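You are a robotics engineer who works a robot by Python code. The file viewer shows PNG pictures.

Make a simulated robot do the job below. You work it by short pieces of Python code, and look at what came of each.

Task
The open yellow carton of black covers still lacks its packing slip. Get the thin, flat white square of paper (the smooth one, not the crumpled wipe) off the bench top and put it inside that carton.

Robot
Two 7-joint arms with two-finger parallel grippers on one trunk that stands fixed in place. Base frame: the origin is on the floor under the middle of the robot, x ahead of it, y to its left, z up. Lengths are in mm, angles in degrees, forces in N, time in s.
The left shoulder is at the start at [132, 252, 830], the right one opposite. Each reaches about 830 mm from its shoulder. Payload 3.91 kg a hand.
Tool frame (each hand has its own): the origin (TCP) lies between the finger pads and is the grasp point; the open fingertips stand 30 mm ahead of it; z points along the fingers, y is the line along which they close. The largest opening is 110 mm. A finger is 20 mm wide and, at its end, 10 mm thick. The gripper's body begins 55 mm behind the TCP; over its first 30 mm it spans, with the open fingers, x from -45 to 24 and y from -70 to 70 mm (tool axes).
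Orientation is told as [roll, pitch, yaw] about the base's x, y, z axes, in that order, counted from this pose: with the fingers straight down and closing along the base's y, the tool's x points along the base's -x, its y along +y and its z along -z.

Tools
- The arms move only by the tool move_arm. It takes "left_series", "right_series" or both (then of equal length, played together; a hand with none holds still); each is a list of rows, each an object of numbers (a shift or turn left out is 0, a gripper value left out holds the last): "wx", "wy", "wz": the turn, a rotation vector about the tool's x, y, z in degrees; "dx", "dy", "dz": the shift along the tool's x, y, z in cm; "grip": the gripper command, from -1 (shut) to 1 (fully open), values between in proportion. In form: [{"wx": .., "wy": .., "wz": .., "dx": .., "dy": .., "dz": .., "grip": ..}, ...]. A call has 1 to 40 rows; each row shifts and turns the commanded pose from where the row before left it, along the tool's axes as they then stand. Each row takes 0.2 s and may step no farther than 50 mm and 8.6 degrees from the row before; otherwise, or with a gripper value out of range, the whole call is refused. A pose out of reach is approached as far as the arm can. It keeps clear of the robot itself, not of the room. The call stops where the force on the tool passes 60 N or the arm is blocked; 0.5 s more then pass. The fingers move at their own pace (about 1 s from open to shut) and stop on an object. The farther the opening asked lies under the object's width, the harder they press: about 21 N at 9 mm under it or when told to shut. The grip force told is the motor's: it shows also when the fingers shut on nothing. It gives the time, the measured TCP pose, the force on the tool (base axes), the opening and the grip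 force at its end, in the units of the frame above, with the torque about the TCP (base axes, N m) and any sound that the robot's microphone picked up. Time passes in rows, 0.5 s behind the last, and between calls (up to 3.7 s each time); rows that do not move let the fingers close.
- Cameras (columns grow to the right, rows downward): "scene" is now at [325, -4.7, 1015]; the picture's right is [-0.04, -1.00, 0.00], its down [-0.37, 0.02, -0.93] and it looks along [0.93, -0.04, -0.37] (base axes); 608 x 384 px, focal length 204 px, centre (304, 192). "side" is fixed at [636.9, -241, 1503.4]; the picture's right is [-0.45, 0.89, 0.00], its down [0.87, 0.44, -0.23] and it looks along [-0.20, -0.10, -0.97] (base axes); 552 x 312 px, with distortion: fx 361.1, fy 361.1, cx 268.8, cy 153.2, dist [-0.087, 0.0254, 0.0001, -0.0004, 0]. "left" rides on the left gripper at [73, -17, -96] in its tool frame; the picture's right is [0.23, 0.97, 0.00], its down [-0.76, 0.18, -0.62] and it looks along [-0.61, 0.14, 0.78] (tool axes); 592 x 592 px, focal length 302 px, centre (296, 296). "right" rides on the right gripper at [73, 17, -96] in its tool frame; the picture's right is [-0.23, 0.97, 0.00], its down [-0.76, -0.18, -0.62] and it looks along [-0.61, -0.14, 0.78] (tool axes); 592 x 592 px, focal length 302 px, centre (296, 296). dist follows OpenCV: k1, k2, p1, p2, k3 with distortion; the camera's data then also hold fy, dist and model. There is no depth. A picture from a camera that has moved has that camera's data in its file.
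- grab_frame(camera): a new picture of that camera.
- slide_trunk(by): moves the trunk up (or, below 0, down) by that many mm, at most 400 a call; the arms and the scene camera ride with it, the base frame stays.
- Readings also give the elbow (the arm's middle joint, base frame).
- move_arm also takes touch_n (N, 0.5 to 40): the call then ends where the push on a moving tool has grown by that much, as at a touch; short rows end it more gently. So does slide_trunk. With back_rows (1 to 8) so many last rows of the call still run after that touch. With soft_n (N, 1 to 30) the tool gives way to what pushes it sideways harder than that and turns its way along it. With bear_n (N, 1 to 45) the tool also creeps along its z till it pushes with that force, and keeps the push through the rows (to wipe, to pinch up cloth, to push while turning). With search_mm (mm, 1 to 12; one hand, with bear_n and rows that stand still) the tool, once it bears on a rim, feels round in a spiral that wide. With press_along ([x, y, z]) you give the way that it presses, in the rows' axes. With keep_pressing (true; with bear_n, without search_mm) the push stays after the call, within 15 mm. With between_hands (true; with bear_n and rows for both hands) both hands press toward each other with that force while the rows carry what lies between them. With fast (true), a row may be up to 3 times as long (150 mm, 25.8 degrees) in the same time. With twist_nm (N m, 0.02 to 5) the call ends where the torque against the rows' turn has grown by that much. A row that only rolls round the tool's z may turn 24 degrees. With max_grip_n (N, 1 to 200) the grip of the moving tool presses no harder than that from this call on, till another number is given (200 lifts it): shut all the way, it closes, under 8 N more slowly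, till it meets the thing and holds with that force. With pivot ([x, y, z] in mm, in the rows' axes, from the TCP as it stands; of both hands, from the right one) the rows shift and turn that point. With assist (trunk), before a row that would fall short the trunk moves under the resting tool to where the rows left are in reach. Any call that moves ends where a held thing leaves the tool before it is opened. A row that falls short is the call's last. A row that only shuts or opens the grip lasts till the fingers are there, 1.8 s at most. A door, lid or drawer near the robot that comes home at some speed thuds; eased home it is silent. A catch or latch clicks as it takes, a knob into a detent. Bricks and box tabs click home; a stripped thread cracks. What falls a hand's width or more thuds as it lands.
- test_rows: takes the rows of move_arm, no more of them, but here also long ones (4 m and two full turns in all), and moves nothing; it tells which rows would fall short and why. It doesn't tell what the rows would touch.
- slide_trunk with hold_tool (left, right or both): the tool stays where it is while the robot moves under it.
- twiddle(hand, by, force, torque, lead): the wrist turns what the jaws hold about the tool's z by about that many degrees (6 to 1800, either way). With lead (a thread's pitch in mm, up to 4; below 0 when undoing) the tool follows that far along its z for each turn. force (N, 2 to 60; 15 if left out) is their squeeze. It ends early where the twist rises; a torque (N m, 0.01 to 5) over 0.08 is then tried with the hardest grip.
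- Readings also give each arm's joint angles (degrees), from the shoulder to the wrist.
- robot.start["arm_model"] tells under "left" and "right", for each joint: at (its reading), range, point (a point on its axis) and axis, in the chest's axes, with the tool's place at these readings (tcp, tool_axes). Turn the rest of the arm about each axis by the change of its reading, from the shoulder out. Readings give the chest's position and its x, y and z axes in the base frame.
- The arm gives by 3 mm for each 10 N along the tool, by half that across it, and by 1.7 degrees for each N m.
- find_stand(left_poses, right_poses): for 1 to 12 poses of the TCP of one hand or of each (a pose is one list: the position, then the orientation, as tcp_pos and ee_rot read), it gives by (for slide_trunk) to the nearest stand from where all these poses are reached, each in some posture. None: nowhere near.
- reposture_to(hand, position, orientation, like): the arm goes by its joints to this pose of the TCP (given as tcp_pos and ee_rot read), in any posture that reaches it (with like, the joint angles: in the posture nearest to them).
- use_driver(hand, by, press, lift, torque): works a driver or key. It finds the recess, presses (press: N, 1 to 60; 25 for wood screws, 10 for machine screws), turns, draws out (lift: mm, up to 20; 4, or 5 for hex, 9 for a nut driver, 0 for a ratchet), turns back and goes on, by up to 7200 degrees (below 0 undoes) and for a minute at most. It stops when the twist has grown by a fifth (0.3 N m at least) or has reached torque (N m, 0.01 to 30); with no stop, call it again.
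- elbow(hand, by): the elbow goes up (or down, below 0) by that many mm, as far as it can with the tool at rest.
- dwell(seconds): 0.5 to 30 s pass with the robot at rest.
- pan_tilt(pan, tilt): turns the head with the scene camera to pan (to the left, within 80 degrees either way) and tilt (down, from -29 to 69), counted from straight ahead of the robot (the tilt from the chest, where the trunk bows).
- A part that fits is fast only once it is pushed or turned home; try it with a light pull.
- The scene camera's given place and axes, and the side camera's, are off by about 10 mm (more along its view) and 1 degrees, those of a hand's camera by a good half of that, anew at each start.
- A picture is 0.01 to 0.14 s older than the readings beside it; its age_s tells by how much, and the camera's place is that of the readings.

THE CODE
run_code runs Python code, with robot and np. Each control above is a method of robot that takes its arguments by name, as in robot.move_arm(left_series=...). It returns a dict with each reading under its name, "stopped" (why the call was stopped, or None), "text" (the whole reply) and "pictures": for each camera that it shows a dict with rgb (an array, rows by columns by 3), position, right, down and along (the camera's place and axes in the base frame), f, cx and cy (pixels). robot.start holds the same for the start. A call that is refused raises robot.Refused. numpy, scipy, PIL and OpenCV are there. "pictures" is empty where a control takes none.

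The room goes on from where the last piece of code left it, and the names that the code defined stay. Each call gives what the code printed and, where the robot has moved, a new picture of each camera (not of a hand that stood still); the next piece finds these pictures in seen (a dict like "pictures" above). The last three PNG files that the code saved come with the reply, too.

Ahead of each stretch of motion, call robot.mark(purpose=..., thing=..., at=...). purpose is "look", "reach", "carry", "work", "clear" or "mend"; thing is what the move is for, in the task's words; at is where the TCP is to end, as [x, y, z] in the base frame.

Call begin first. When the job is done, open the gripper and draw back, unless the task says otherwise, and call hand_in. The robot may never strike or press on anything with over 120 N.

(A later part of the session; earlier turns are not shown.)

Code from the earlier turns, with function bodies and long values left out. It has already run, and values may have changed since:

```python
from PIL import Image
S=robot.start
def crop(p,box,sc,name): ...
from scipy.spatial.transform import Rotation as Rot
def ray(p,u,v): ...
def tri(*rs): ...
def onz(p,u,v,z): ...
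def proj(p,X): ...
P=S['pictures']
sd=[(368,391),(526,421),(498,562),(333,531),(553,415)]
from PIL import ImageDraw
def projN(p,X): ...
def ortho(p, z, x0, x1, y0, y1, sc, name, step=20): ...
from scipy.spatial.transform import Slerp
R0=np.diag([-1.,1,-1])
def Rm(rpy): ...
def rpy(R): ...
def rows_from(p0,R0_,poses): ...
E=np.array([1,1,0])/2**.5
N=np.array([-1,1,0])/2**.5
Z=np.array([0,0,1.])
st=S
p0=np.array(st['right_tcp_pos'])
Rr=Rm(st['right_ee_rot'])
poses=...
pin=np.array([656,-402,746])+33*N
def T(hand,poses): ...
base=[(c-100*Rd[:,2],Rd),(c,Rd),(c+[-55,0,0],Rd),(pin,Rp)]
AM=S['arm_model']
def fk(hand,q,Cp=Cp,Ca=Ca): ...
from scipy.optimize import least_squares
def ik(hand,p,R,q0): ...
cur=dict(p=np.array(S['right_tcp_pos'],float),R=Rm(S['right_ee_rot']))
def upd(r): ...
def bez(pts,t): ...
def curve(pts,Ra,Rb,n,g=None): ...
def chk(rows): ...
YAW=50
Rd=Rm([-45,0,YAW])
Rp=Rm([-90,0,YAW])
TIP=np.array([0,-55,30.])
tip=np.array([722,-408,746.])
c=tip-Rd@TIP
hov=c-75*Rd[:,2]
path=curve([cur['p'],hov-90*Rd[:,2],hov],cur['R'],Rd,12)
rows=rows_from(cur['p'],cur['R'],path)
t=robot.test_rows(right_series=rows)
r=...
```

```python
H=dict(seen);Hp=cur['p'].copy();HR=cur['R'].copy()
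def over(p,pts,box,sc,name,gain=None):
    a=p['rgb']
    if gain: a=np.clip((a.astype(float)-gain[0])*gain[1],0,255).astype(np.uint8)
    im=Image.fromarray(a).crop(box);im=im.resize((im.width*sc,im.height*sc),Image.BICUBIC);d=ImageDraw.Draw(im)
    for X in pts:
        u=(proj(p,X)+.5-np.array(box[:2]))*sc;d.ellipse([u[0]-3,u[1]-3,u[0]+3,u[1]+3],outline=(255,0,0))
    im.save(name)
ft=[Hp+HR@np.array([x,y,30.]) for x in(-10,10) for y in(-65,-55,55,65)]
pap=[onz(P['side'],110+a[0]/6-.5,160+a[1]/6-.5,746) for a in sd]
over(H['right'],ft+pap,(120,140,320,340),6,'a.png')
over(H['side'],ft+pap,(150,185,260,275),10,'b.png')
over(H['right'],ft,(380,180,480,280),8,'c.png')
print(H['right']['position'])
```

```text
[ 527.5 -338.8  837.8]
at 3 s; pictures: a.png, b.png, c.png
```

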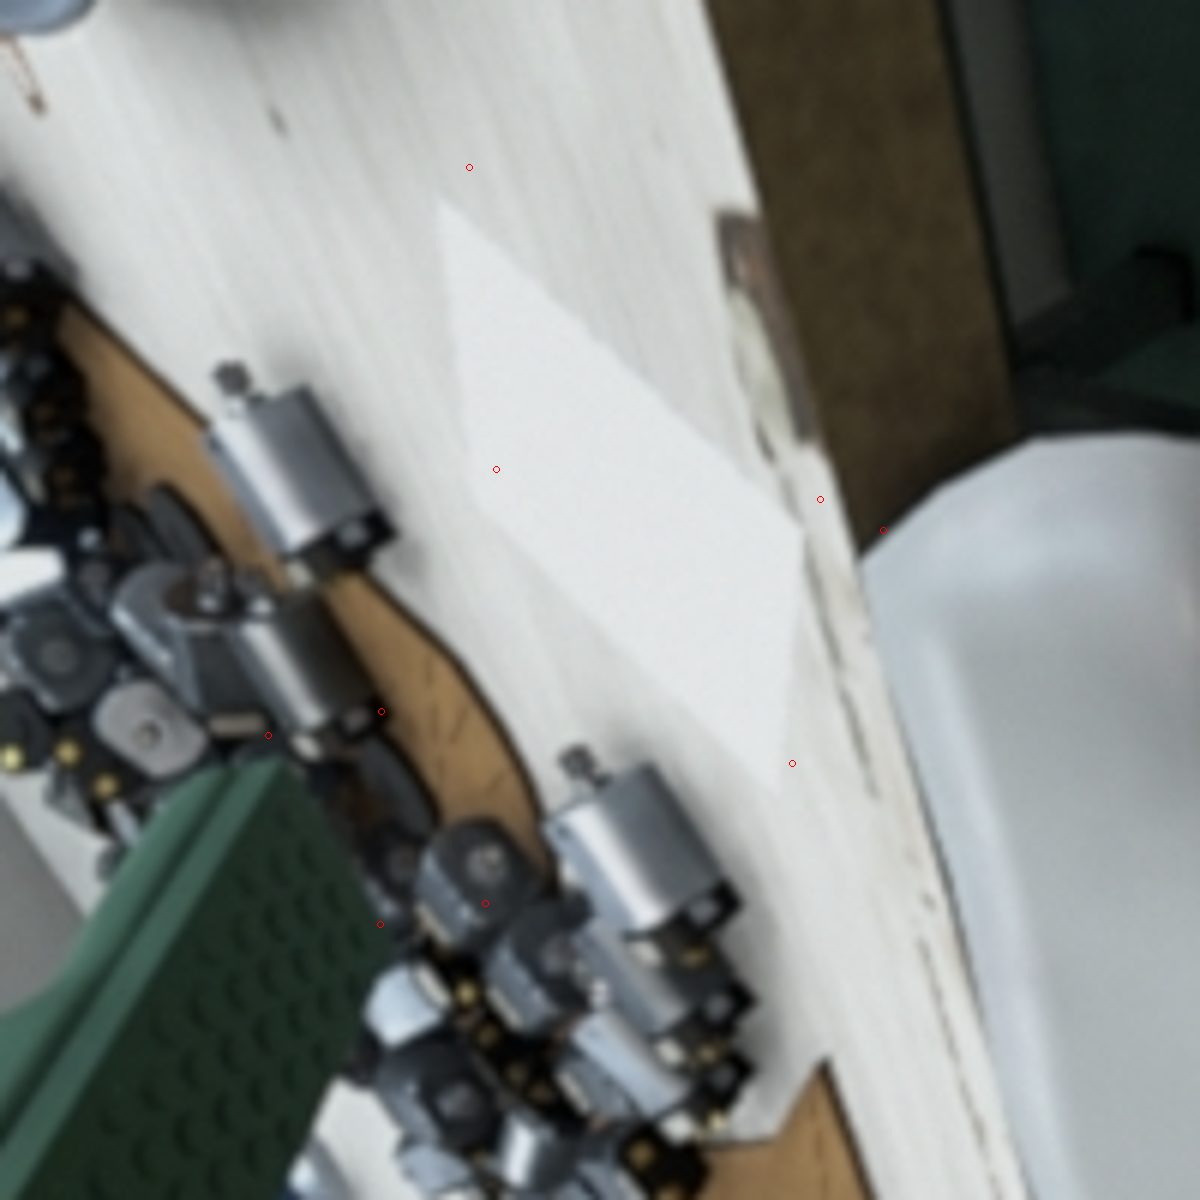

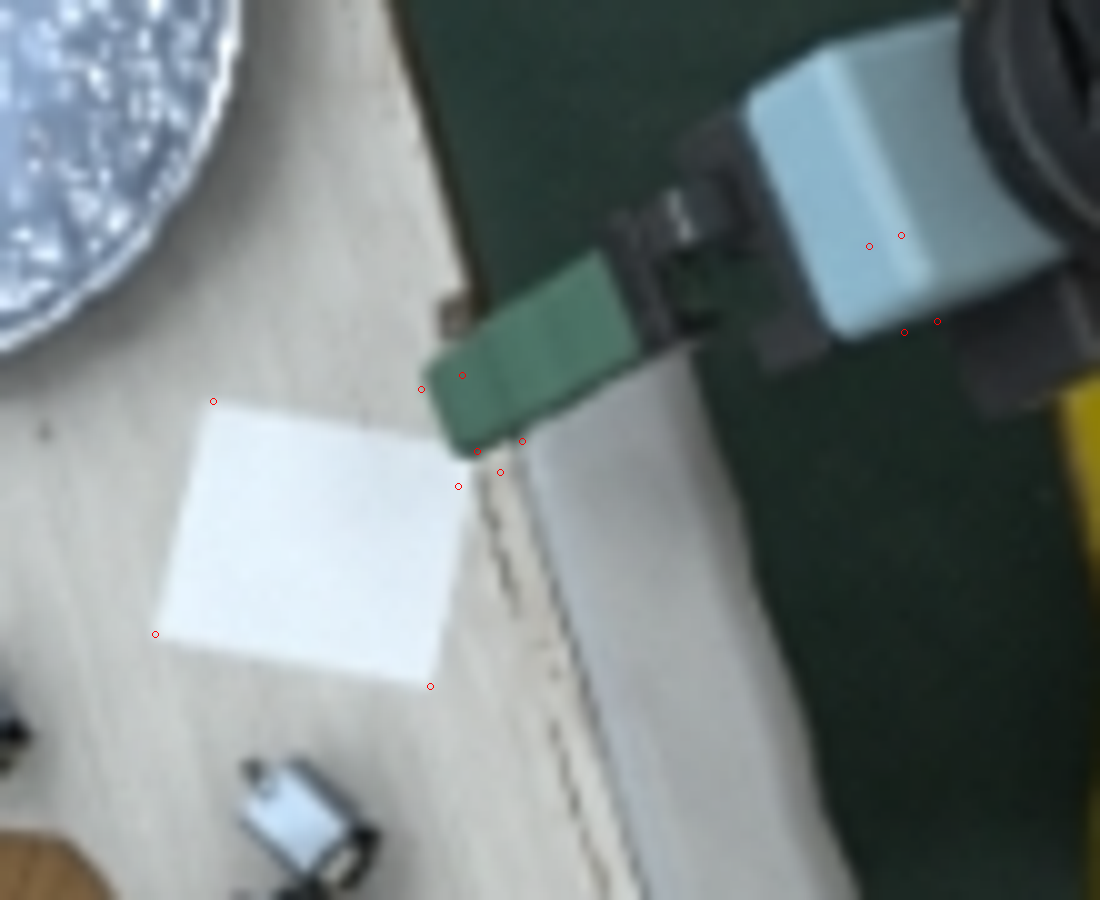

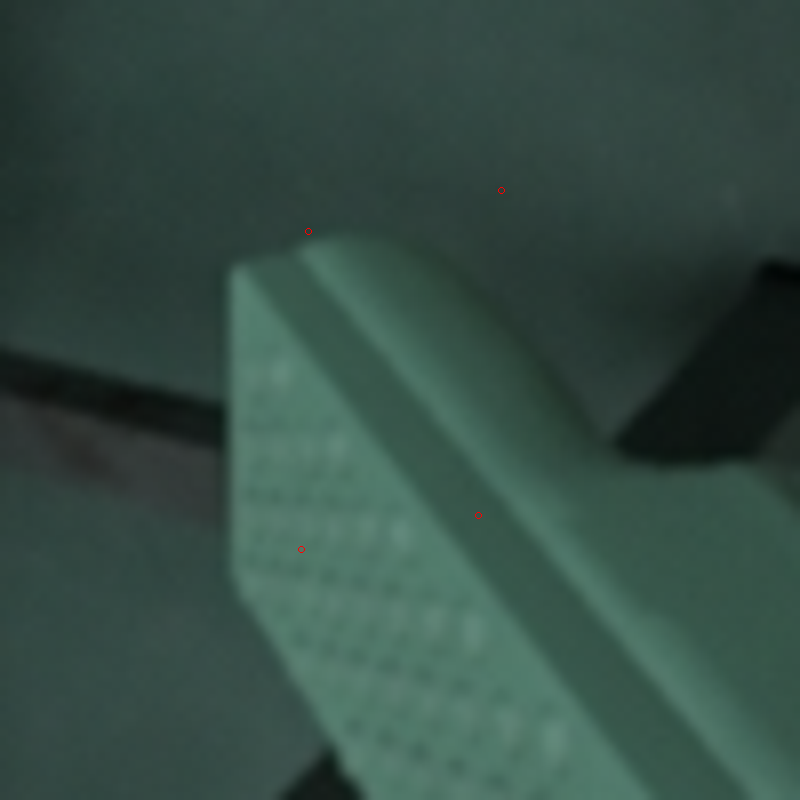

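```python
def cpx(box,sc,u,v): return (box[0]+u/sc-.5,box[1]+v/sc-.5)
def adj(p,x):
    q=dict(p);A=np.array([p['right'],p['down'],p['along']]).T
    A2=A@Rot.from_rotvec(np.radians(x[3:6])).as_matrix()
    q['position']=np.array(p['position'])+A@x[:3];q['right'],q['down'],q['along']=A2.T
    return q
cams=['right','side','scene','left']
obs=[] # (cam name, picture, point name or fixed xyz, uv, sigma)
sdn=dict(A=(368,391),B=(526,421),C=(498,562),D=(333,531),S=(553,415),K=(267,408),NUT=(191,330))
scn=dict(A=(643,415),B=(522,458),C=(367,375),D=(486,342),S=(513,466),K=(665,382),NUT=(808,380))
hvn=dict(A=(438,198),B=(802,527),C=(778,790),D=(478,500),S=(860,560),K=(277,120))
for k,v in sdn.items(): obs.append(('side',P['side'],k,cpx((110,160),6,*v),.5))
for k,v in scn.items(): obs.append(('scene',P['scene'],k,cpx((400,180),7,*v),.6))
for k,v in hvn.items(): obs.append(('right',H['right'],k,cpx((120,140),6,*v),.7))
obs.append(('right',H['right'],'NUT',(123,108),1))
obs.append(('right',P['right'],'NUT',proj(P['right'],[760-98/3,-280-683/3,746]),.7))
obs.append(('right',P['right'],'S',proj(P['right'],[760-232/3,-280-302/3,746]),1.5))
for (x,y),uv in [((10,-55),cpx((120,140),6,280,757)),((-10,-55),cpx((120,140),6,388,935)),((10,55),cpx((380,180),8,233,265)),((-10,55),cpx((380,180),8,233,575))]:
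    obs.append(('right',H['right'],Hp+HR@np.array([x,y,30.]),uv,1.5))
obs.append(('side',H['side'],Hp+HR@np.array([0,-62,30.]),cpx((150,185),10,443,416),1.0))
# carton corners
for k,a,b,c_ in [('c1',(740,553),(89,391),(160,745)),('c2',(950,505),(501,62),(551,300)),('c3',(1034,812),(920,812),(921,765))]:
    obs+=[('side',P['side'],k,cpx((0,0),3,*a),1),('left',P['left'],k,cpx((50,0),4,*b),1),('right',P['right'],k,cpx((330,0),4,*c_),1)]
obs+=[('scene',P['scene'],'c3',cpx((280,130),4,108,910),1)]
obs+=[('side',P['side'],'c4',cpx((0,0),3,813,870),1),('left',P['left'],'c4',cpx((50,0),4,578,985),1),('scene',P['scene'],'c4',cpx((280,130),4,320,700),1)]
obs+=[('side',P['side'],'f1',cpx((0,0),3,811,560),1),('left',P['left'],'f1',cpx((50,0),4,320,320),1)]
obs+=[('side',P['side'],'f2',cpx((0,0),3,877,833),1),('left',P['left'],'f2',cpx((50,0),4,692,857),1),('right',P['right'],'f2',cpx((330,0),4,574,912),1),('scene',P['scene'],'f2',cpx((280,130),4,269,846),1)]
def bundle(obs,extra=None):
    names=sorted({o[2] for o in obs if isinstance(o[2],str)})
    X0=np.array([tri(*[ray(o[1],*o[3]) for o in obs if isinstance(o[2],str) and o[2]==n])[0] for n in names])
    def f(x):
        C={c:x[6*i:6*i+6] for i,c in enumerate(cams)};X=dict(zip(names,x[24:].reshape(-1,3)));res=[]
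        for c,p,k,uv,s in obs: res+=list((proj(adj(p,C[c]),X[k] if isinstance(k,str) else k)-uv)/s)
        for c in cams:
            s=np.array([4,4,5,.5,.5,.5]) if c in('left','right') else np.array([7,7,12,.8,.8,.8]);res+=list(C[c]/s)
        zs=[X[k][2] for k in 'ABCDK'];res+=list((np.array(zs)-np.mean(zs))/.3)
        if extra: res+=extra(X)
        return np.array(res)
    s=least_squares(f,np.r_[np.zeros(24),X0.ravel()],loss='soft_l1')
    print('rms',np.sqrt(np.mean(s.fun**2)).round(2),np.abs(s.fun).max().round(1))
    return {c:s.x[6*i:6*i+6] for i,c in enumerate(cams)},dict(zip(names,s.x[24:].reshape(-1,3)))
CAL,X=bundle(obs);print(CAL)
for k in X: print(k,X[k])
pc=np.mean([X[k] for k in 'ABCD'],0);print('centre',pc,(pc-X['S'])@E,(pc-X['S'])@N)
ed=[onz(adj(H['right'],CAL['right']),*cpx((120,140),6,*v),pc[2]) for v in [(705,0),(755,200),(860,560),(1030,1195)]]+[onz(adj(H['right'],CAL['right']),200,0,pc[2])]
print([(round(e_@E,1),round(e_@N,1)) for e_ in ed],pc@E,pc@N)
```

```text
rms 0.53 2.9
{'right': array([ 4.1, -2.2,  4.7,  0.3,  0.7,  0.3]), 'side': array([-0.7,  0.5, -8.3, -0.1,  0.2, -0.6]), 'scene': array([-6. ,  3.1,  7.7,  0.3, -0.8,  0.1]), 'left': array([-1.8, -1.8, 14.7,  0.1, -0. ,  0. ])}
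A [ 709.8 -433.4  739.9]
B [ 692.  -378.1  739.8]
C [ 738.5 -363.3  739.7]
D [ 756.5 -419.4  739.7]
K [ 731.1 -461.2  739.8]
NUT [ 720.2 -497.4  745.9]
S [ 686.  -370.8  740.4]
c1 [ 532.4 -361.5  494.1]
c2 [ 397.8 -202.9  492. ]
c3 [625.2 -10.7 493.4]
c4 [ 757.9 -168.5  493.9]
f1 [ 499.1 -302.2  420. ]
f2 [ 707.3 -125.3  421.6]
centre [ 724.2 -398.6  739.8] 7.419115466199052 -46.637294671257905
[(np.float64(171.8), np.float64(-749.1)), (np.float64(188.0), np.float64(-749.6)), (np.float64(223.4), np.float64(-748.2)), (np.float64(321.2), np.float64(-747.8)), (np.float64(122.7), np.float64(-748.9))] 230.25655993057353 -793.9282195565836
at 3 s; pictures: none, as the robot has not moved
```

```python
tip=230*E-799.5*N+740*Z
c=tip-Rd@TIP;print(tip,c)
pre=c+10*Z
rows=rows_from(cur['p'],cur['R'],curve([cur['p'],pre+[0,0,12],pre],cur['R'],Rd,5));chk(rows)
robot.mark(purpose='reach',thing='flat white square of paper',at=c.tolist())
r=upd(robot.move_arm(right_series=rows))
if not r['stopped']:
    rows=rows_from(cur['p'],cur['R'],[(pre-2*i*Z,Rd) for i in range(1,10)])
    r=upd(robot.move_arm(right_series=rows,touch_n=2.0));print(r['text'])
print('tip',cur['p']+cur['R']@TIP)
```

```text
[ 728.  -402.7  740. ] [ 681.9 -364.1  722.3]
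5 rows; max step 22.99192958903365 0.04959999999999886
None {'time_s': 4.6, 'right_tcp_pos': [683.2, -366.2, 734.5], 'right_ee_rot': [-44.9, 0.1, 49.8], 'right_wrist_force': [-0.1, -0.1, 0.2], 'right_wrist_torque': [0.0, -0.01, -0.01], 'right_finger_gap': 110.3, 'right_grip_force': 0.1, 'right_joint angles': [-9.0, 136.9, 46.1, 101.8, 65.3, -71.8, 11.2], 'right_elbow': [354.2, -464.7, 967.7], 'chest position': [117.8, -0.1, 845.9]}
stopped in row 5 (right hand): the force on the tool changed by as much as was asked; the commanded pose now lies on the row's line, as far along as the tool got {'time_s': 6.1, 'right_tcp_pos': [681.4, -363.8, 723.7], 'right_ee_rot': [-44.9, -0.1, 49.8], 'right_wrist_force': [-0.5, 0.1, 1.2], 'right_wrist_torque': [-0.01, -0.03, 0.02], 'right_finger_gap': 110.3, 'right_grip_force': 0.0, 'right_joint angles': [-9.9, 137.0, 45.7, 102.4, 64.3, -71.2, 12.8], 'right_elbow': [356.0, -465.2, 960.5], 'chest position': [117.8, -0.1, 845.9]}
time_s: 6.1
left_tcp_pos: [466.1, -12.6, 980.6]
left_ee_rot: [0.0, 0.0, 0.0]
left_wrist_force: [0.2, 1.0, -0.2]
left_wrist_torque: [0.04, 0.02, 0.01]
left_finger_gap: 110.3
left_grip_force: 0.0
left_joint angles: [169.1, 5.1, -73.2, 74.8, 121.0, -115.1, 82.0]
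left_elbow: [403.1, 253.7, 1025.8]
right_tcp_pos: [681.4, -363.8, 723.7]
right_ee_rot: [-44.9, -0.1, 49.8]
right_wrist_force: [-0.5, 0.1, 1.2]
right_wrist_torque: [-0.01, -0.03, 0.02]
right_finger_gap: 110.3
right_grip_force: 0.0
right_joint angles: [-9.9, 137.0, 45.7, 102.4, 64.3, -71.2, 12.8]
right_elbow: [356.0, -465.2, 960.5]
right joints allow a turn about the tool's z of: [170.0, -190.0]
trunk travel left (down, up): [-101.0, 414.0]
chest position: [117.8, -0.1, 845.9]
chest axes: [[0.7089, 0.0, -0.7053], [0.0, 1.0, 0.0], [0.7053, 0.0, 0.7089]]
head pan, tilt: [-2.5, 21.4]
stopped in row 5 (right hand): the force on the tool changed by as much as was asked; the commanded pose now lies on the row's line, as far along as the tool got
tip [ 727.3 -402.6  741.3]
at 6 s; pictures: scene, right, side
```

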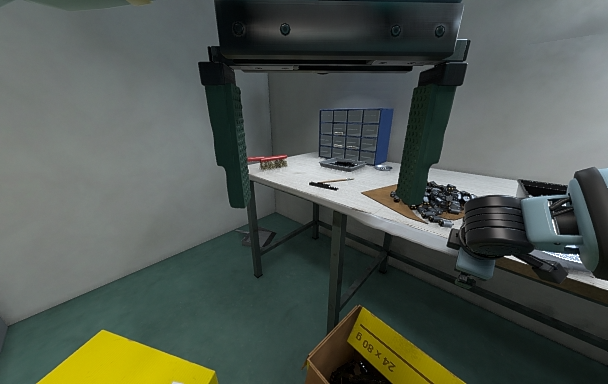

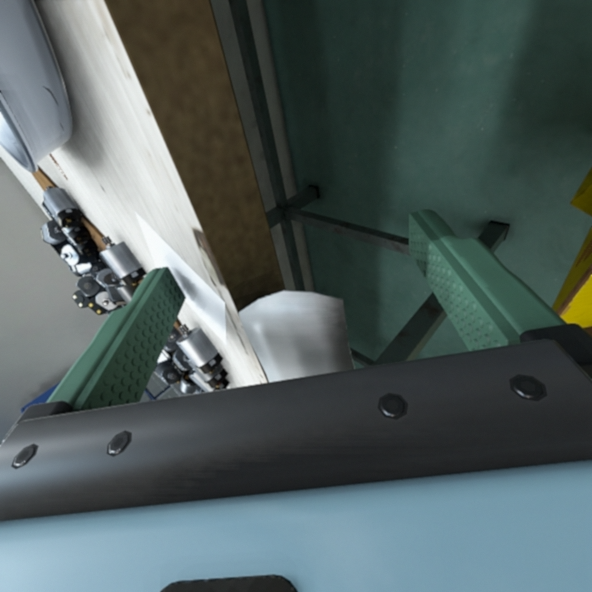

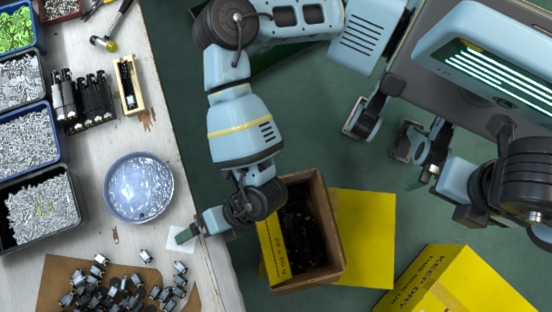

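```python
T1=dict(seen);T1p=cur['p'].copy();T1R=cur['R'].copy()
ft=[T1p+T1R@np.array([x,-55,30.]) for x in(-10,10)]
pts=ft+[X[k] for k in 'ABCDS']
over(adj(T1['right'],CAL['right']),pts,(100,190,280,370),6,'a.png')
over(adj(T1['side'],CAL['side']),pts,(150,185,260,275),10,'b.png')
```

```text
at 6 s; pictures: a.png, b.png
```

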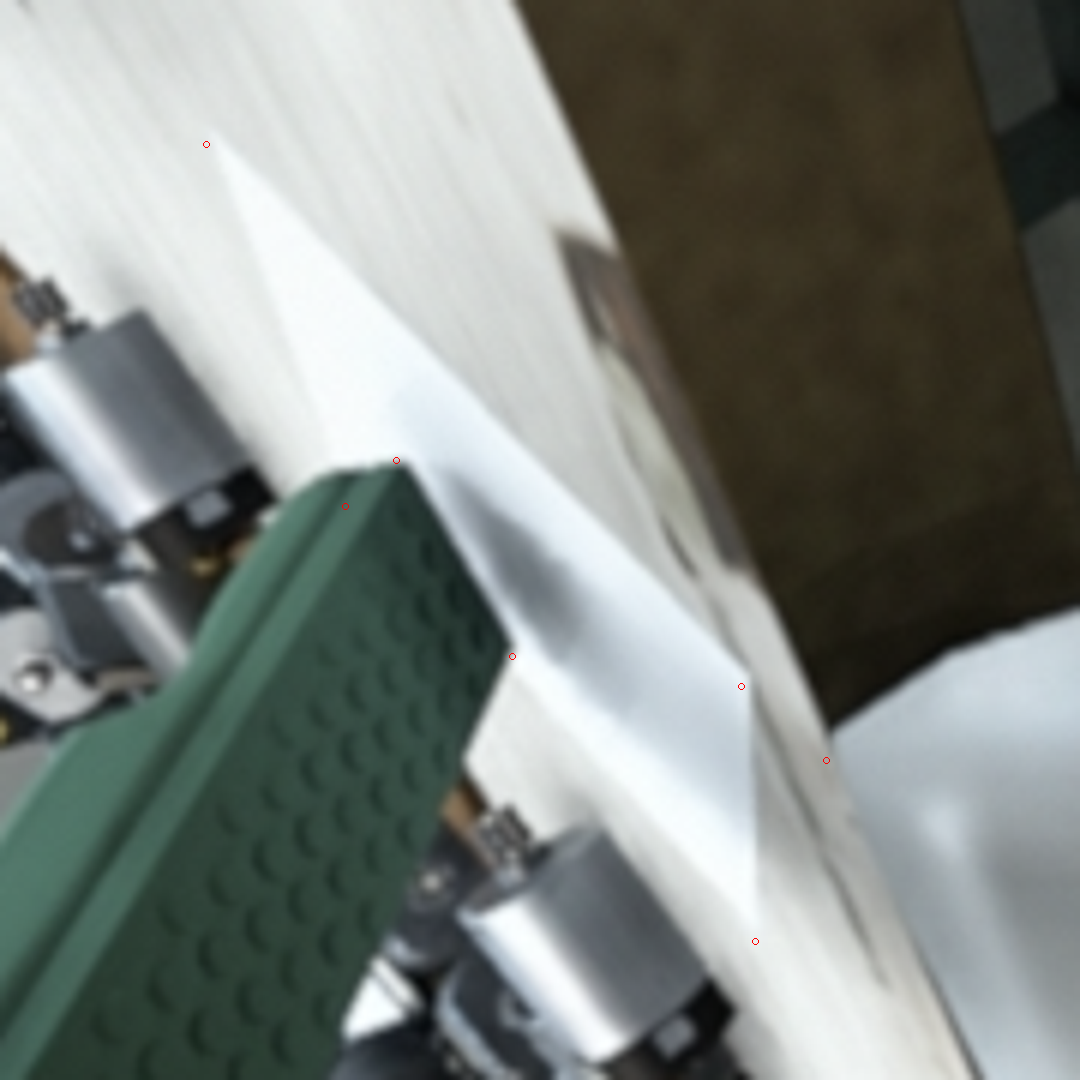

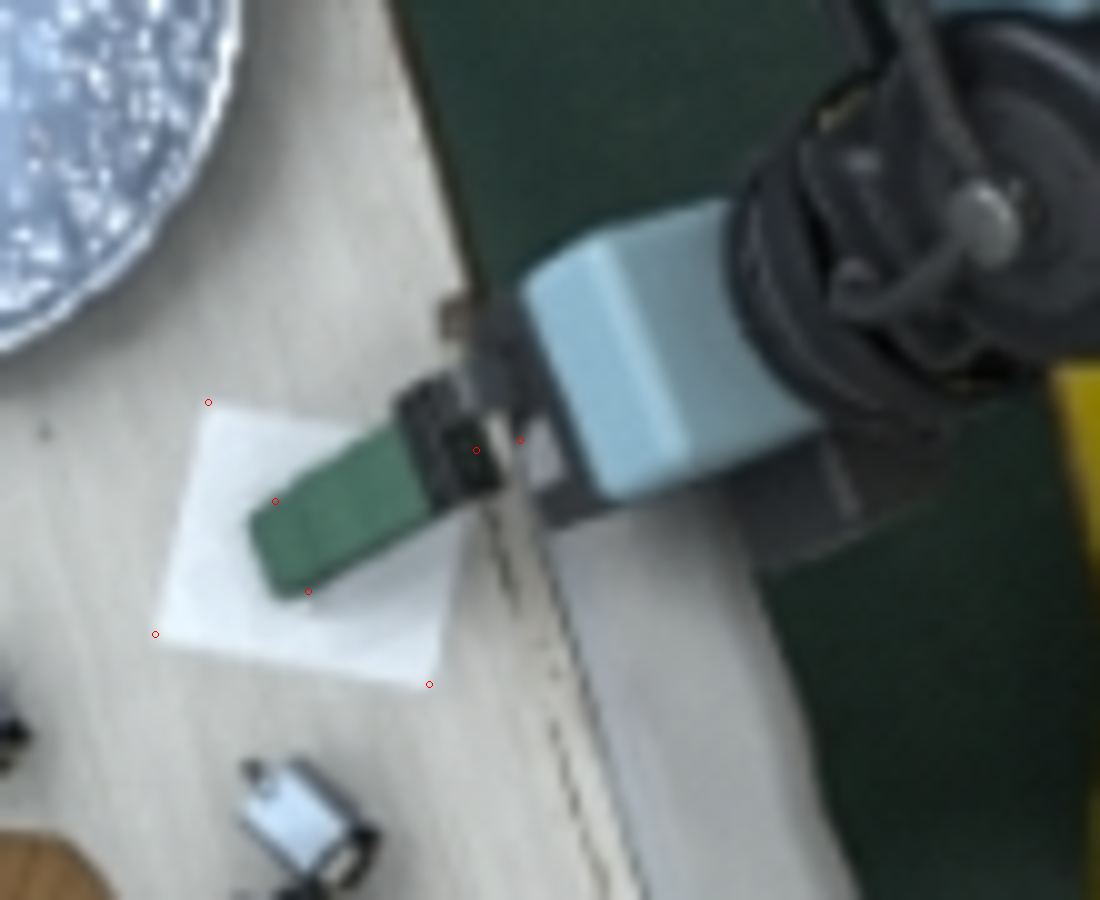

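```python
dv=-45*E+36*N
p0=cur['p'].copy();Rc=cur['R'].copy()
rows=rows_from(p0,Rc,curve([p0,p0+dv],Rc,Rc,12));chk(rows)
robot.mark(purpose='work',thing='flat white square of paper',at=(p0+dv).tolist())
r=upd(robot.move_arm(right_series=rows,bear_n=3,press_along=[float(v) for v in Rc.T@(-Z)]));print(r['text'][-400:])
t_=cur['p']+cur['R']@TIP;print('tip',t_,t_@E,t_@N)
```

```text
12 rows; max step 5.969579367190061 2.245066572010309e-15
None {'time_s': 8.9, 'right_tcp_pos': [623.3, -370.3, 723.4], 'right_ee_rot': [-45.1, -0.3, 50.0], 'right_wrist_force': [1.5, -0.1, 3.0], 'right_wrist_torque': [-0.14, -0.1, 0.07], 'right_finger_gap': 110.3, 'right_grip_force': 0.1, 'right_joint angles': [-4.3, 130.1, 42.8, 116.1, 60.8, -75.7, 17.7], 'right_elbow': [322.9, -493.6, 963.9], 'chest position': [117.6, 0.0, 845.9]}
ger_gap: 110.3
right_grip_force: 0.1
right_joint angles: [-4.3, 130.1, 42.8, 116.1, 60.8, -75.7, 17.7]
right_elbow: [322.9, -493.6, 963.9]
right joints allow a turn about the tool's z of: [160.0, -200.0]
trunk travel left (down, up): [-101.0, 414.0]
chest position: [117.6, 0.0, 845.9]
chest axes: [[0.709, -0.0001, -0.7052], [0.0, 1.0, -0.0001], [0.7052, 0.0001, 0.709]]
head pan, tilt: [-2.5, 21.4]
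tip [ 669.3 -409.   741.2] 184.0409795868725 -762.4339478668832
at 9 s; pictures: scene, right, side
```

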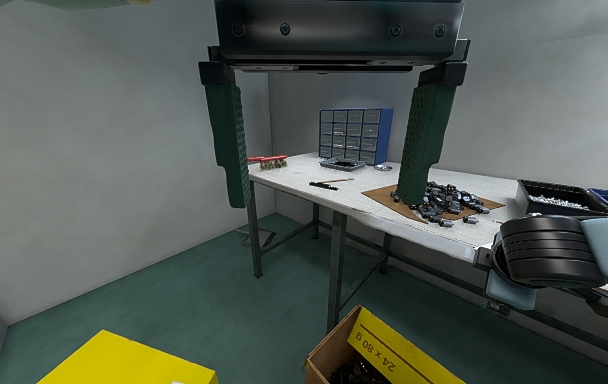

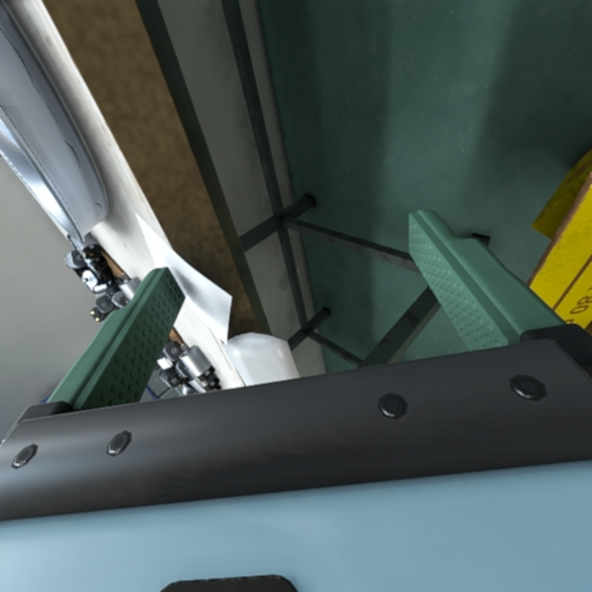

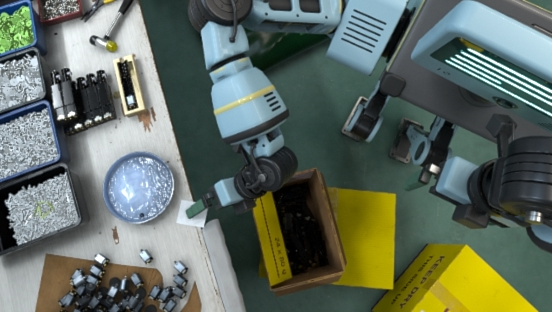

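```python
T2=dict(seen);T2p=cur['p'].copy();T2R=cur['R'].copy()
mv=(T2p+T2R@TIP)-(T1p+T1R@TIP);mv[2]=0
ft=[T2p+T2R@np.array([x,-55,30.]) for x in(-10,10)]
pts=ft+[X[k]+mv for k in 'ABCD']+[e_*E-748.5*N+740*Z for e_ in range(120,240,20)]
over(adj(T2['right'],CAL['right']),pts,(100,190,280,370),6,'a.png')
over(adj(T2['side'],CAL['side']),pts,(150,170,260,260),10,'b.png')
for k in 'ABCD': print(k,(X[k]+mv)@E,(X[k]+mv)@N+748.5)
```

```text
A 149.87127105633493 -23.326576073461524
B 176.3616449333427 28.37690406649142
C 219.7840582438198 5.920034274654313
D 192.8591652958792 -46.44098809620368
at 9 s; pictures: a.png, b.png
```

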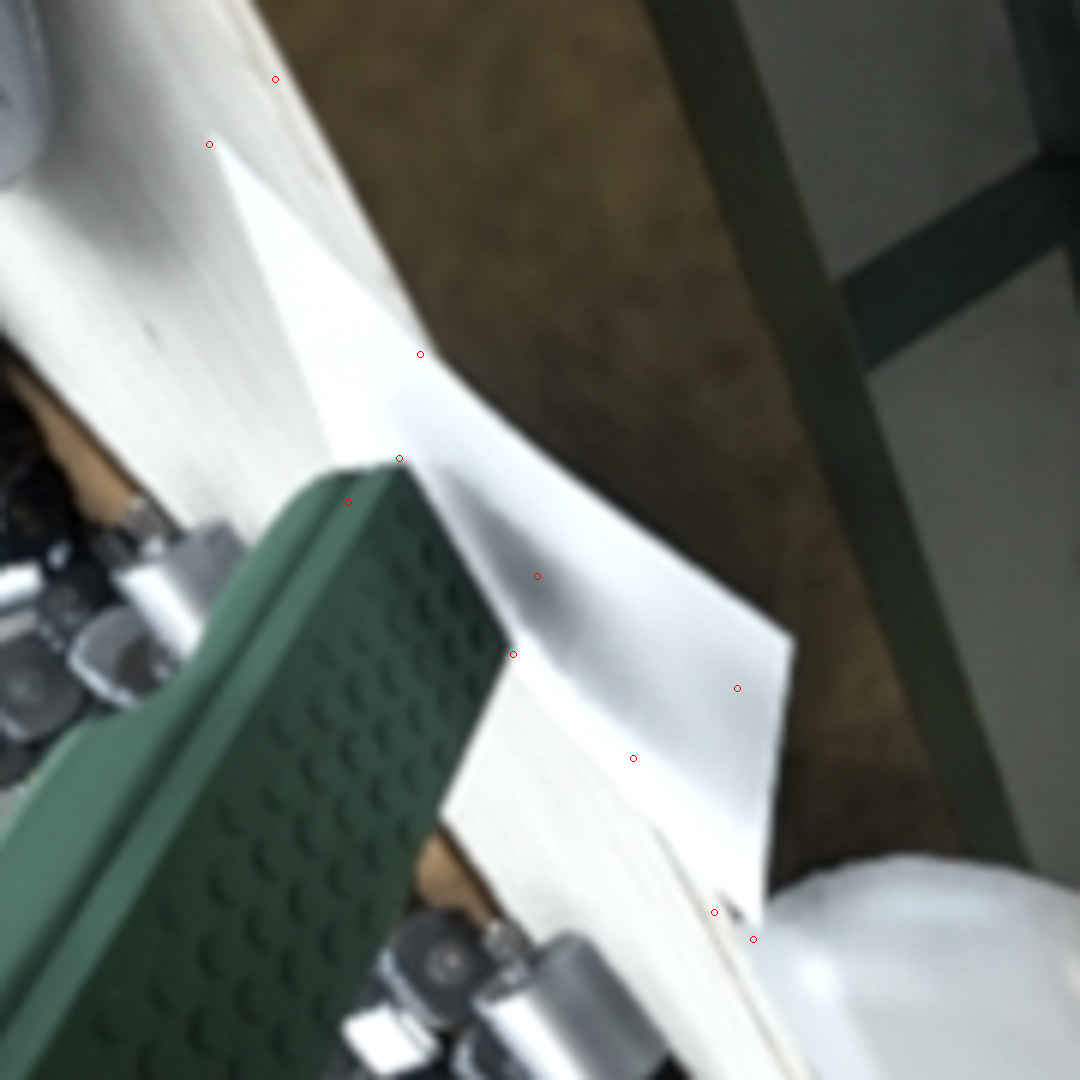

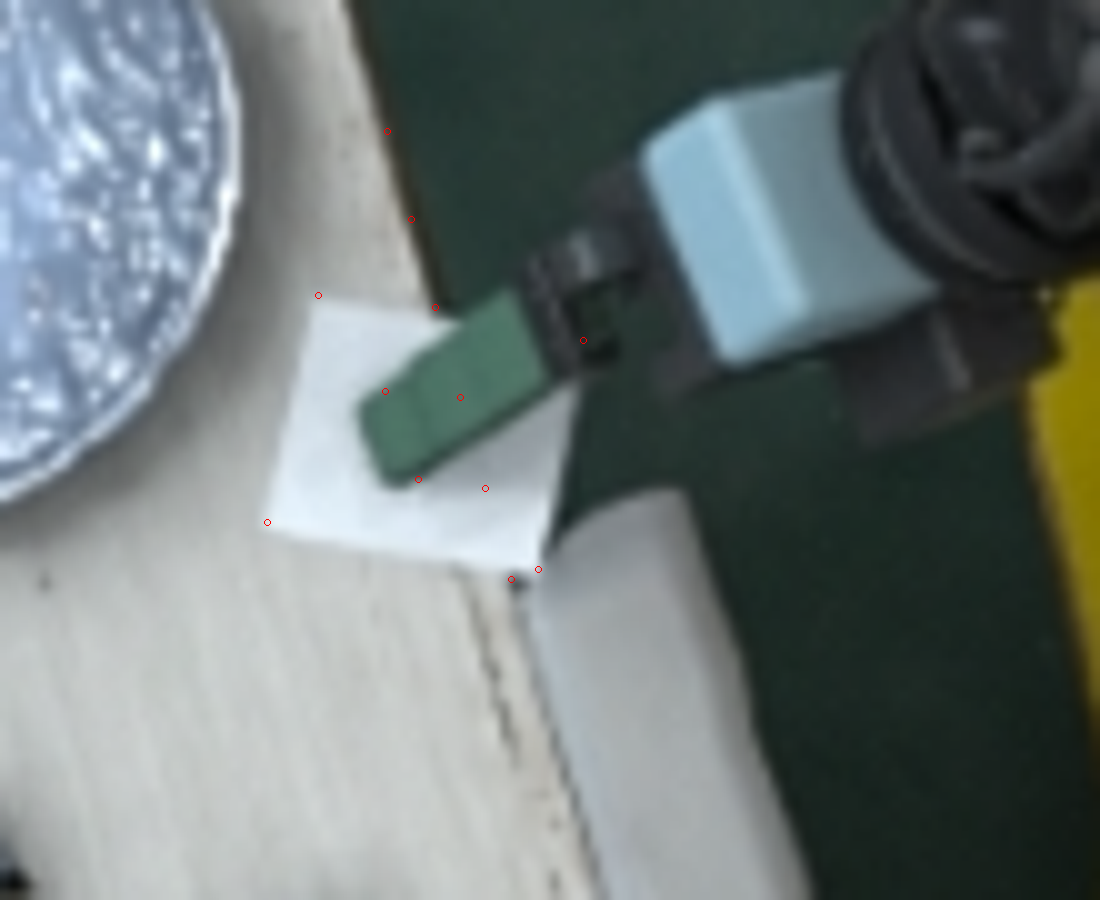

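```python
EDGE=-748.5
t0=cur['p']+cur['R']@TIP
t1=183*E+(EDGE+4.5)*N+(738.5+13)*Z
sl=Slerp([0,1],Rot.from_matrix([cur['R'],Rp]))
path=[(cur['p']+3*Z,cur['R'],1.0)]
n=9
for i in range(1,n+1):
    t=i/n;s=0.6*t+0.4*(3*t*t-2*t**3)
    R_=sl(s).as_matrix();gap=110+(26-110)*s
    tp=bez([t0+3*Z,t0+12*Z+6*N,t1],min(1,s*1.25))
    p_=tp-R_@np.array([0,-gap/2,30]);path.append((p_,R_,gap/55-1))
    lo=p_+R_@np.array([0,gap/2,30]);print(round(gap),round(tp@N-EDGE,1),round(tp[2],1),'low',round(lo@N-EDGE,1),round(lo[2],1))
rows=rows_from(cur['p'],cur['R'],path);chk(rows)
t=robot.test_rows(right_series=rows);print(t['text'])
if 'every row' in t['text']:
    robot.mark(purpose='reach',thing='flat white square of paper',at=path[-1][0].tolist())
    r=upd(robot.move_arm(right_series=rows))
    t_=cur['p']+cur['R']@[0,0,30];print('tip mid',t_,t_@E,t_@N-EDGE)
```

```text
103 -12.7 745.9 low 55.2 668.3
95 -10.8 747.8 low 45.4 671.9
84 -8.5 749.5 low 35.3 677.3
74 -5.5 750.8 low 26.0 684.3
62 -2.2 751.6 low 18.5 692.7
52 1.4 751.8 low 13.5 701.7
41 4.5 751.5 low 10.4 710.5
33 4.5 751.5 low 6.6 718.8
26 4.5 751.5 low 4.5 725.5
10 rows; max step 3.000000000000001 5.974474881007221
every row is in reach
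None {'time_s': 11.5, 'right_tcp_pos': [633.4, -376.7, 737.4], 'right_ee_rot': [-90.0, -0.1, 50.3], 'right_wrist_force': [0.7, 0.0, 0.6], 'right_wrist_torque': [0.05, 0.01, -0.02], 'right_finger_gap': 26.1, 'right_grip_force': 0.1, 'right_joint angles': [-15.4, 137.6, 34.7, 121.6, 13.8, -103.3, 41.1], 'right_elbow': [369.9, -466.0, 930.4], 'chest position': [118.8, 0.2, 841.5]}
tip mid [ 656.5 -395.9  737.4] 184.28542835398358 4.379699377930933
at 11 s; pictures: scene, right, side
```

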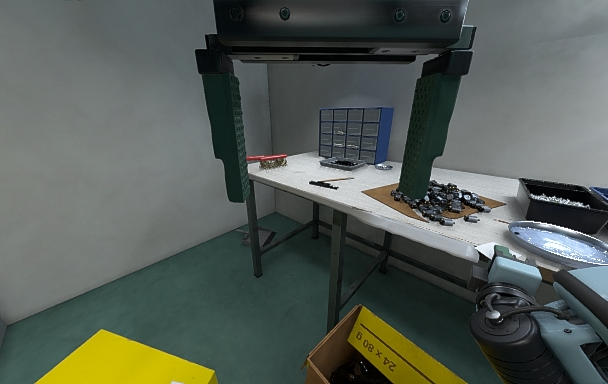

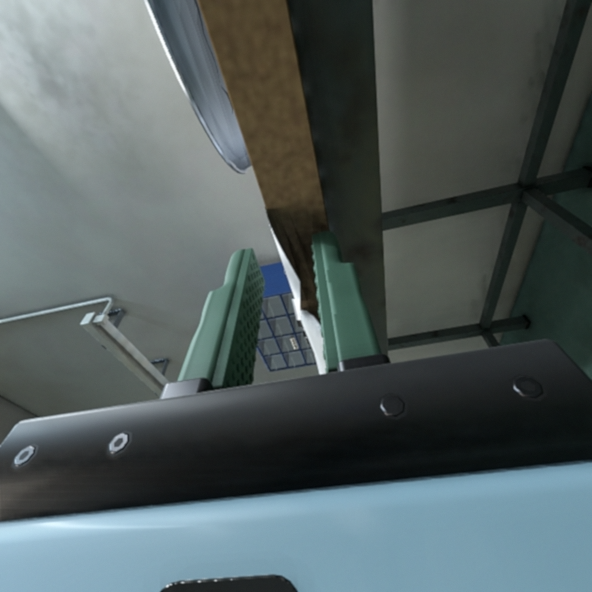

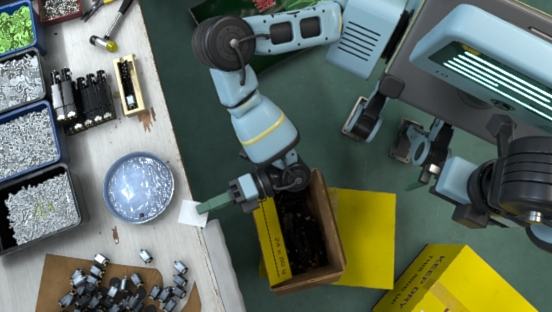

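```python
T3=dict(seen);T3p=cur['p'].copy();T3R=cur['R'].copy()
ft=[T3p+T3R@np.array([x,y,30.]) for x in(-10,10) for y in (-13,0,13)]
pts=ft+[X[k]+mv for k in 'ABCD']
over(adj(T3['right'],CAL['right']),pts,(200,190,380,370),6,'a.png')
over(adj(T3['side'],CAL['side']),pts,(150,170,260,260),10,'b.png')
```

```text
at 11 s; pictures: a.png, b.png
```

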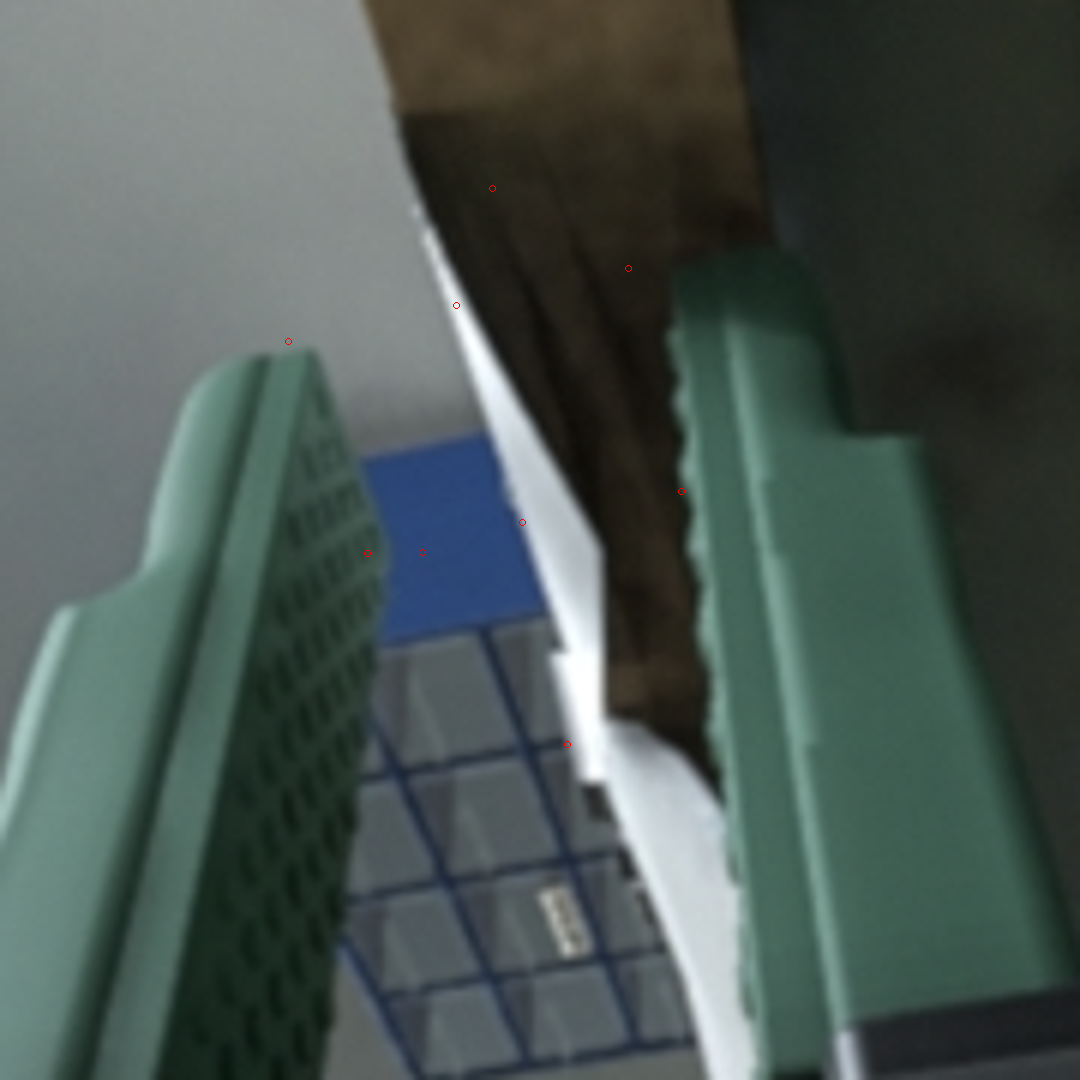

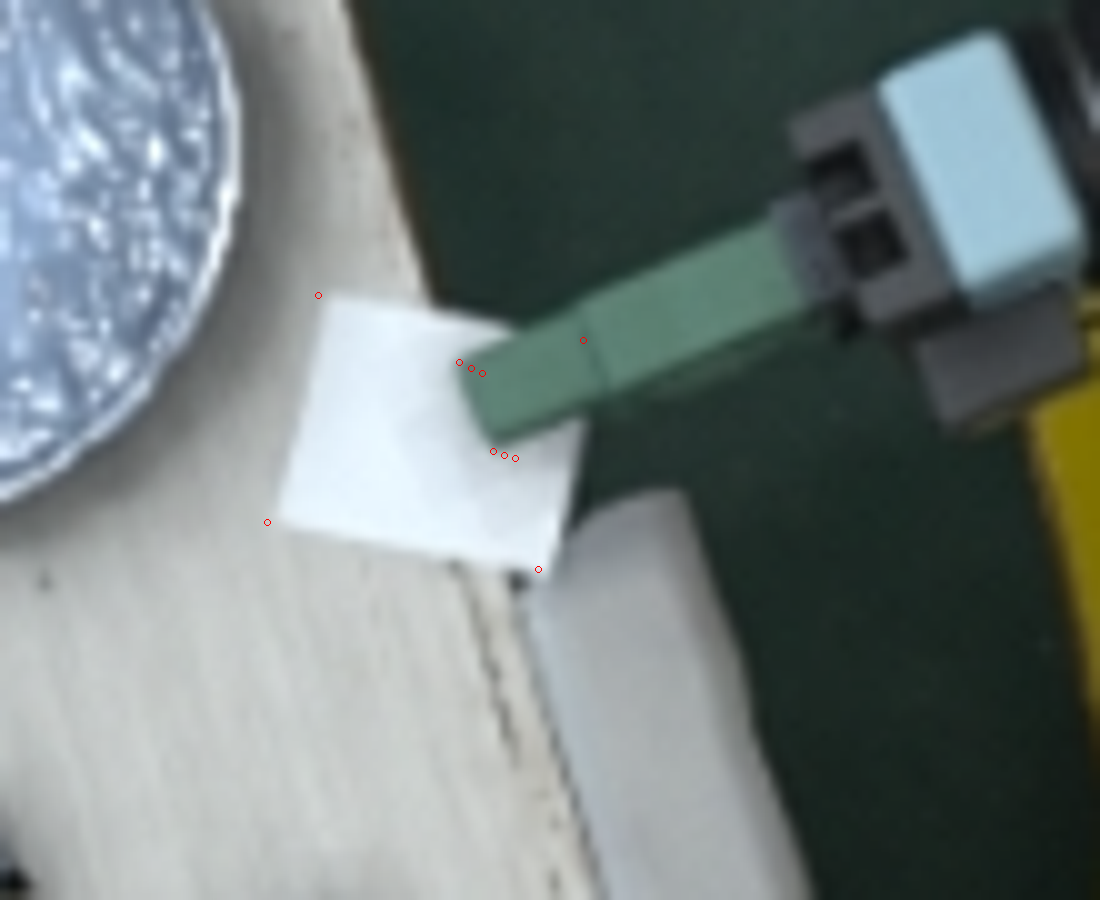

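```python
pg=cur['p']+1.5*Z
rows=rows_from(cur['p'],cur['R'],[(pg,cur['R'],-0.8),(pg,cur['R'],-1),(pg,cur['R'],-1)])
robot.mark(purpose='reach',thing='flat white square of paper',at=pg.tolist())
r=upd(robot.move_arm(right_series=rows))
L=(X['c3']-X['c2']+X['c4']-X['c1']);L[2]=0;L/=np.linalg.norm(L);W=np.array([L[1],-L[0],0])
for k in ['c1','c2','c3','c4','f1','f2']: print(k,round((X[k]-X['c2'])@L),round((X[k]-X['c2'])@W),X[k][2].round())
def cart(l,w,z):
    p=X['c2']+l*L+w*W;p[2]=z;return p
for l,z,pit in [(149,425,0),(120,425,0),(170,425,0),(149,425,-10),(149,425,10),(149,440,0)]:
    Rf=Rm([0,pit,40])
    poses=[(cur['p']+50*N+12*Z,Rm([-82,0,50])),(cart(l+20,120,660),Rm([-30,0,44])),(cart(l,88,560),Rf),(cart(l,88,z),Rf)]
    print(l,z,pit,cart(l,88,z),robot.test_rows(right_series=rows_from(cur['p'],cur['R'],poses))['text'])
# covers' height: rectify two views at several heights
Ls=adj(P['left'],CAL['left']);Ss=adj(P['side'],CAL['side']);Rs=adj(P['right'],CAL['right'])
def gam(p):
    q=dict(p);q['rgb']=(255*(p['rgb']/255.)**.5).astype(np.uint8);return q
ims=[]
for p in (Ls,Ss,Rs):
    ortho(gam(p),330,400,760,-360,0,1.5,'t.png',40);ims.append(np.array(Image.open('t.png')))
Image.fromarray(np.hstack(ims)).save('a.png')
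```

```text
None {'time_s': 12.2, 'right_tcp_pos': [634.0, -376.8, 739.5], 'right_ee_rot': [-90.2, -0.1, 50.3], 'right_wrist_force': [-0.6, 0.9, 2.1], 'right_mean force': [-0.23, 0.16, 1.18], 'right_wrist_torque': [-0.04, 0.01, 0.03], 'right_finger_gap': 1.5, 'right_grip_force': 20.9, 'right_joint angles': [-15.1, 137.6, 34.8, 121.7, 13.9, -103.3, 40.9], 'right_elbow': [370.7, -465.9, 931.7], 'chest position': [118.7, 0.2, 841.5]}
c1 0 208 494.0
c2 0 0 492.0
c3 298 1 493.0
c4 297 207 494.0
f1 13 141 420.0
f2 286 141 422.0
149 425 0 [ 568.3 -173.4  425. ] right hand would fall short: row 2 (row 2: joint 2 at its end (1 is at the shoulder); short by 6.0 mm and 2.0 degrees; another posture of the arm reaches the last pose; with assist the robot looks for a place from which the rows are in reach)
120 425 0 [ 546.2 -192.2  425. ] every row is in reach
170 425 0 [ 584.3 -159.8  425. ] right hand would fall short: row 2, 3, 4 (row 2: joint 2 at its end (1 is at the shoulder); short by 36.0 mm and 9.0 degrees; another posture of the arm reaches the last pose; with assist the robot looks for a place from which the rows are in reach)
149 425 -10 [ 568.3 -173.4  425. ] right hand would fall short: row 2 (row 2: joint 2 at its end (1 is at the shoulder); short by 6.0 mm and 2.0 degrees; another posture of the arm reaches the last pose; with assist the robot looks for a place from which the rows are in reach)
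149 425 10 [ 568.3 -173.4  425. ] right hand would fall short: row 2, 3, 4 (row 2: joint 2 at its end (1 is at the shoulder); short by 6.0 mm and 2.0 degrees; another posture of the arm reaches the last pose; with assist the robot looks for a place from which the rows are in reach)
149 440 0 [ 568.3 -173.4  440. ] right hand would fall short: row 2 (row 2: joint 2 at its end (1 is at the shoulder); short by 6.0 mm and 2.0 degrees; another posture of the arm reaches the last pose; with assist the robot looks for a place from which the rows are in reach)
at 12 s; pictures: scene, right, side, t.png, a.png
```

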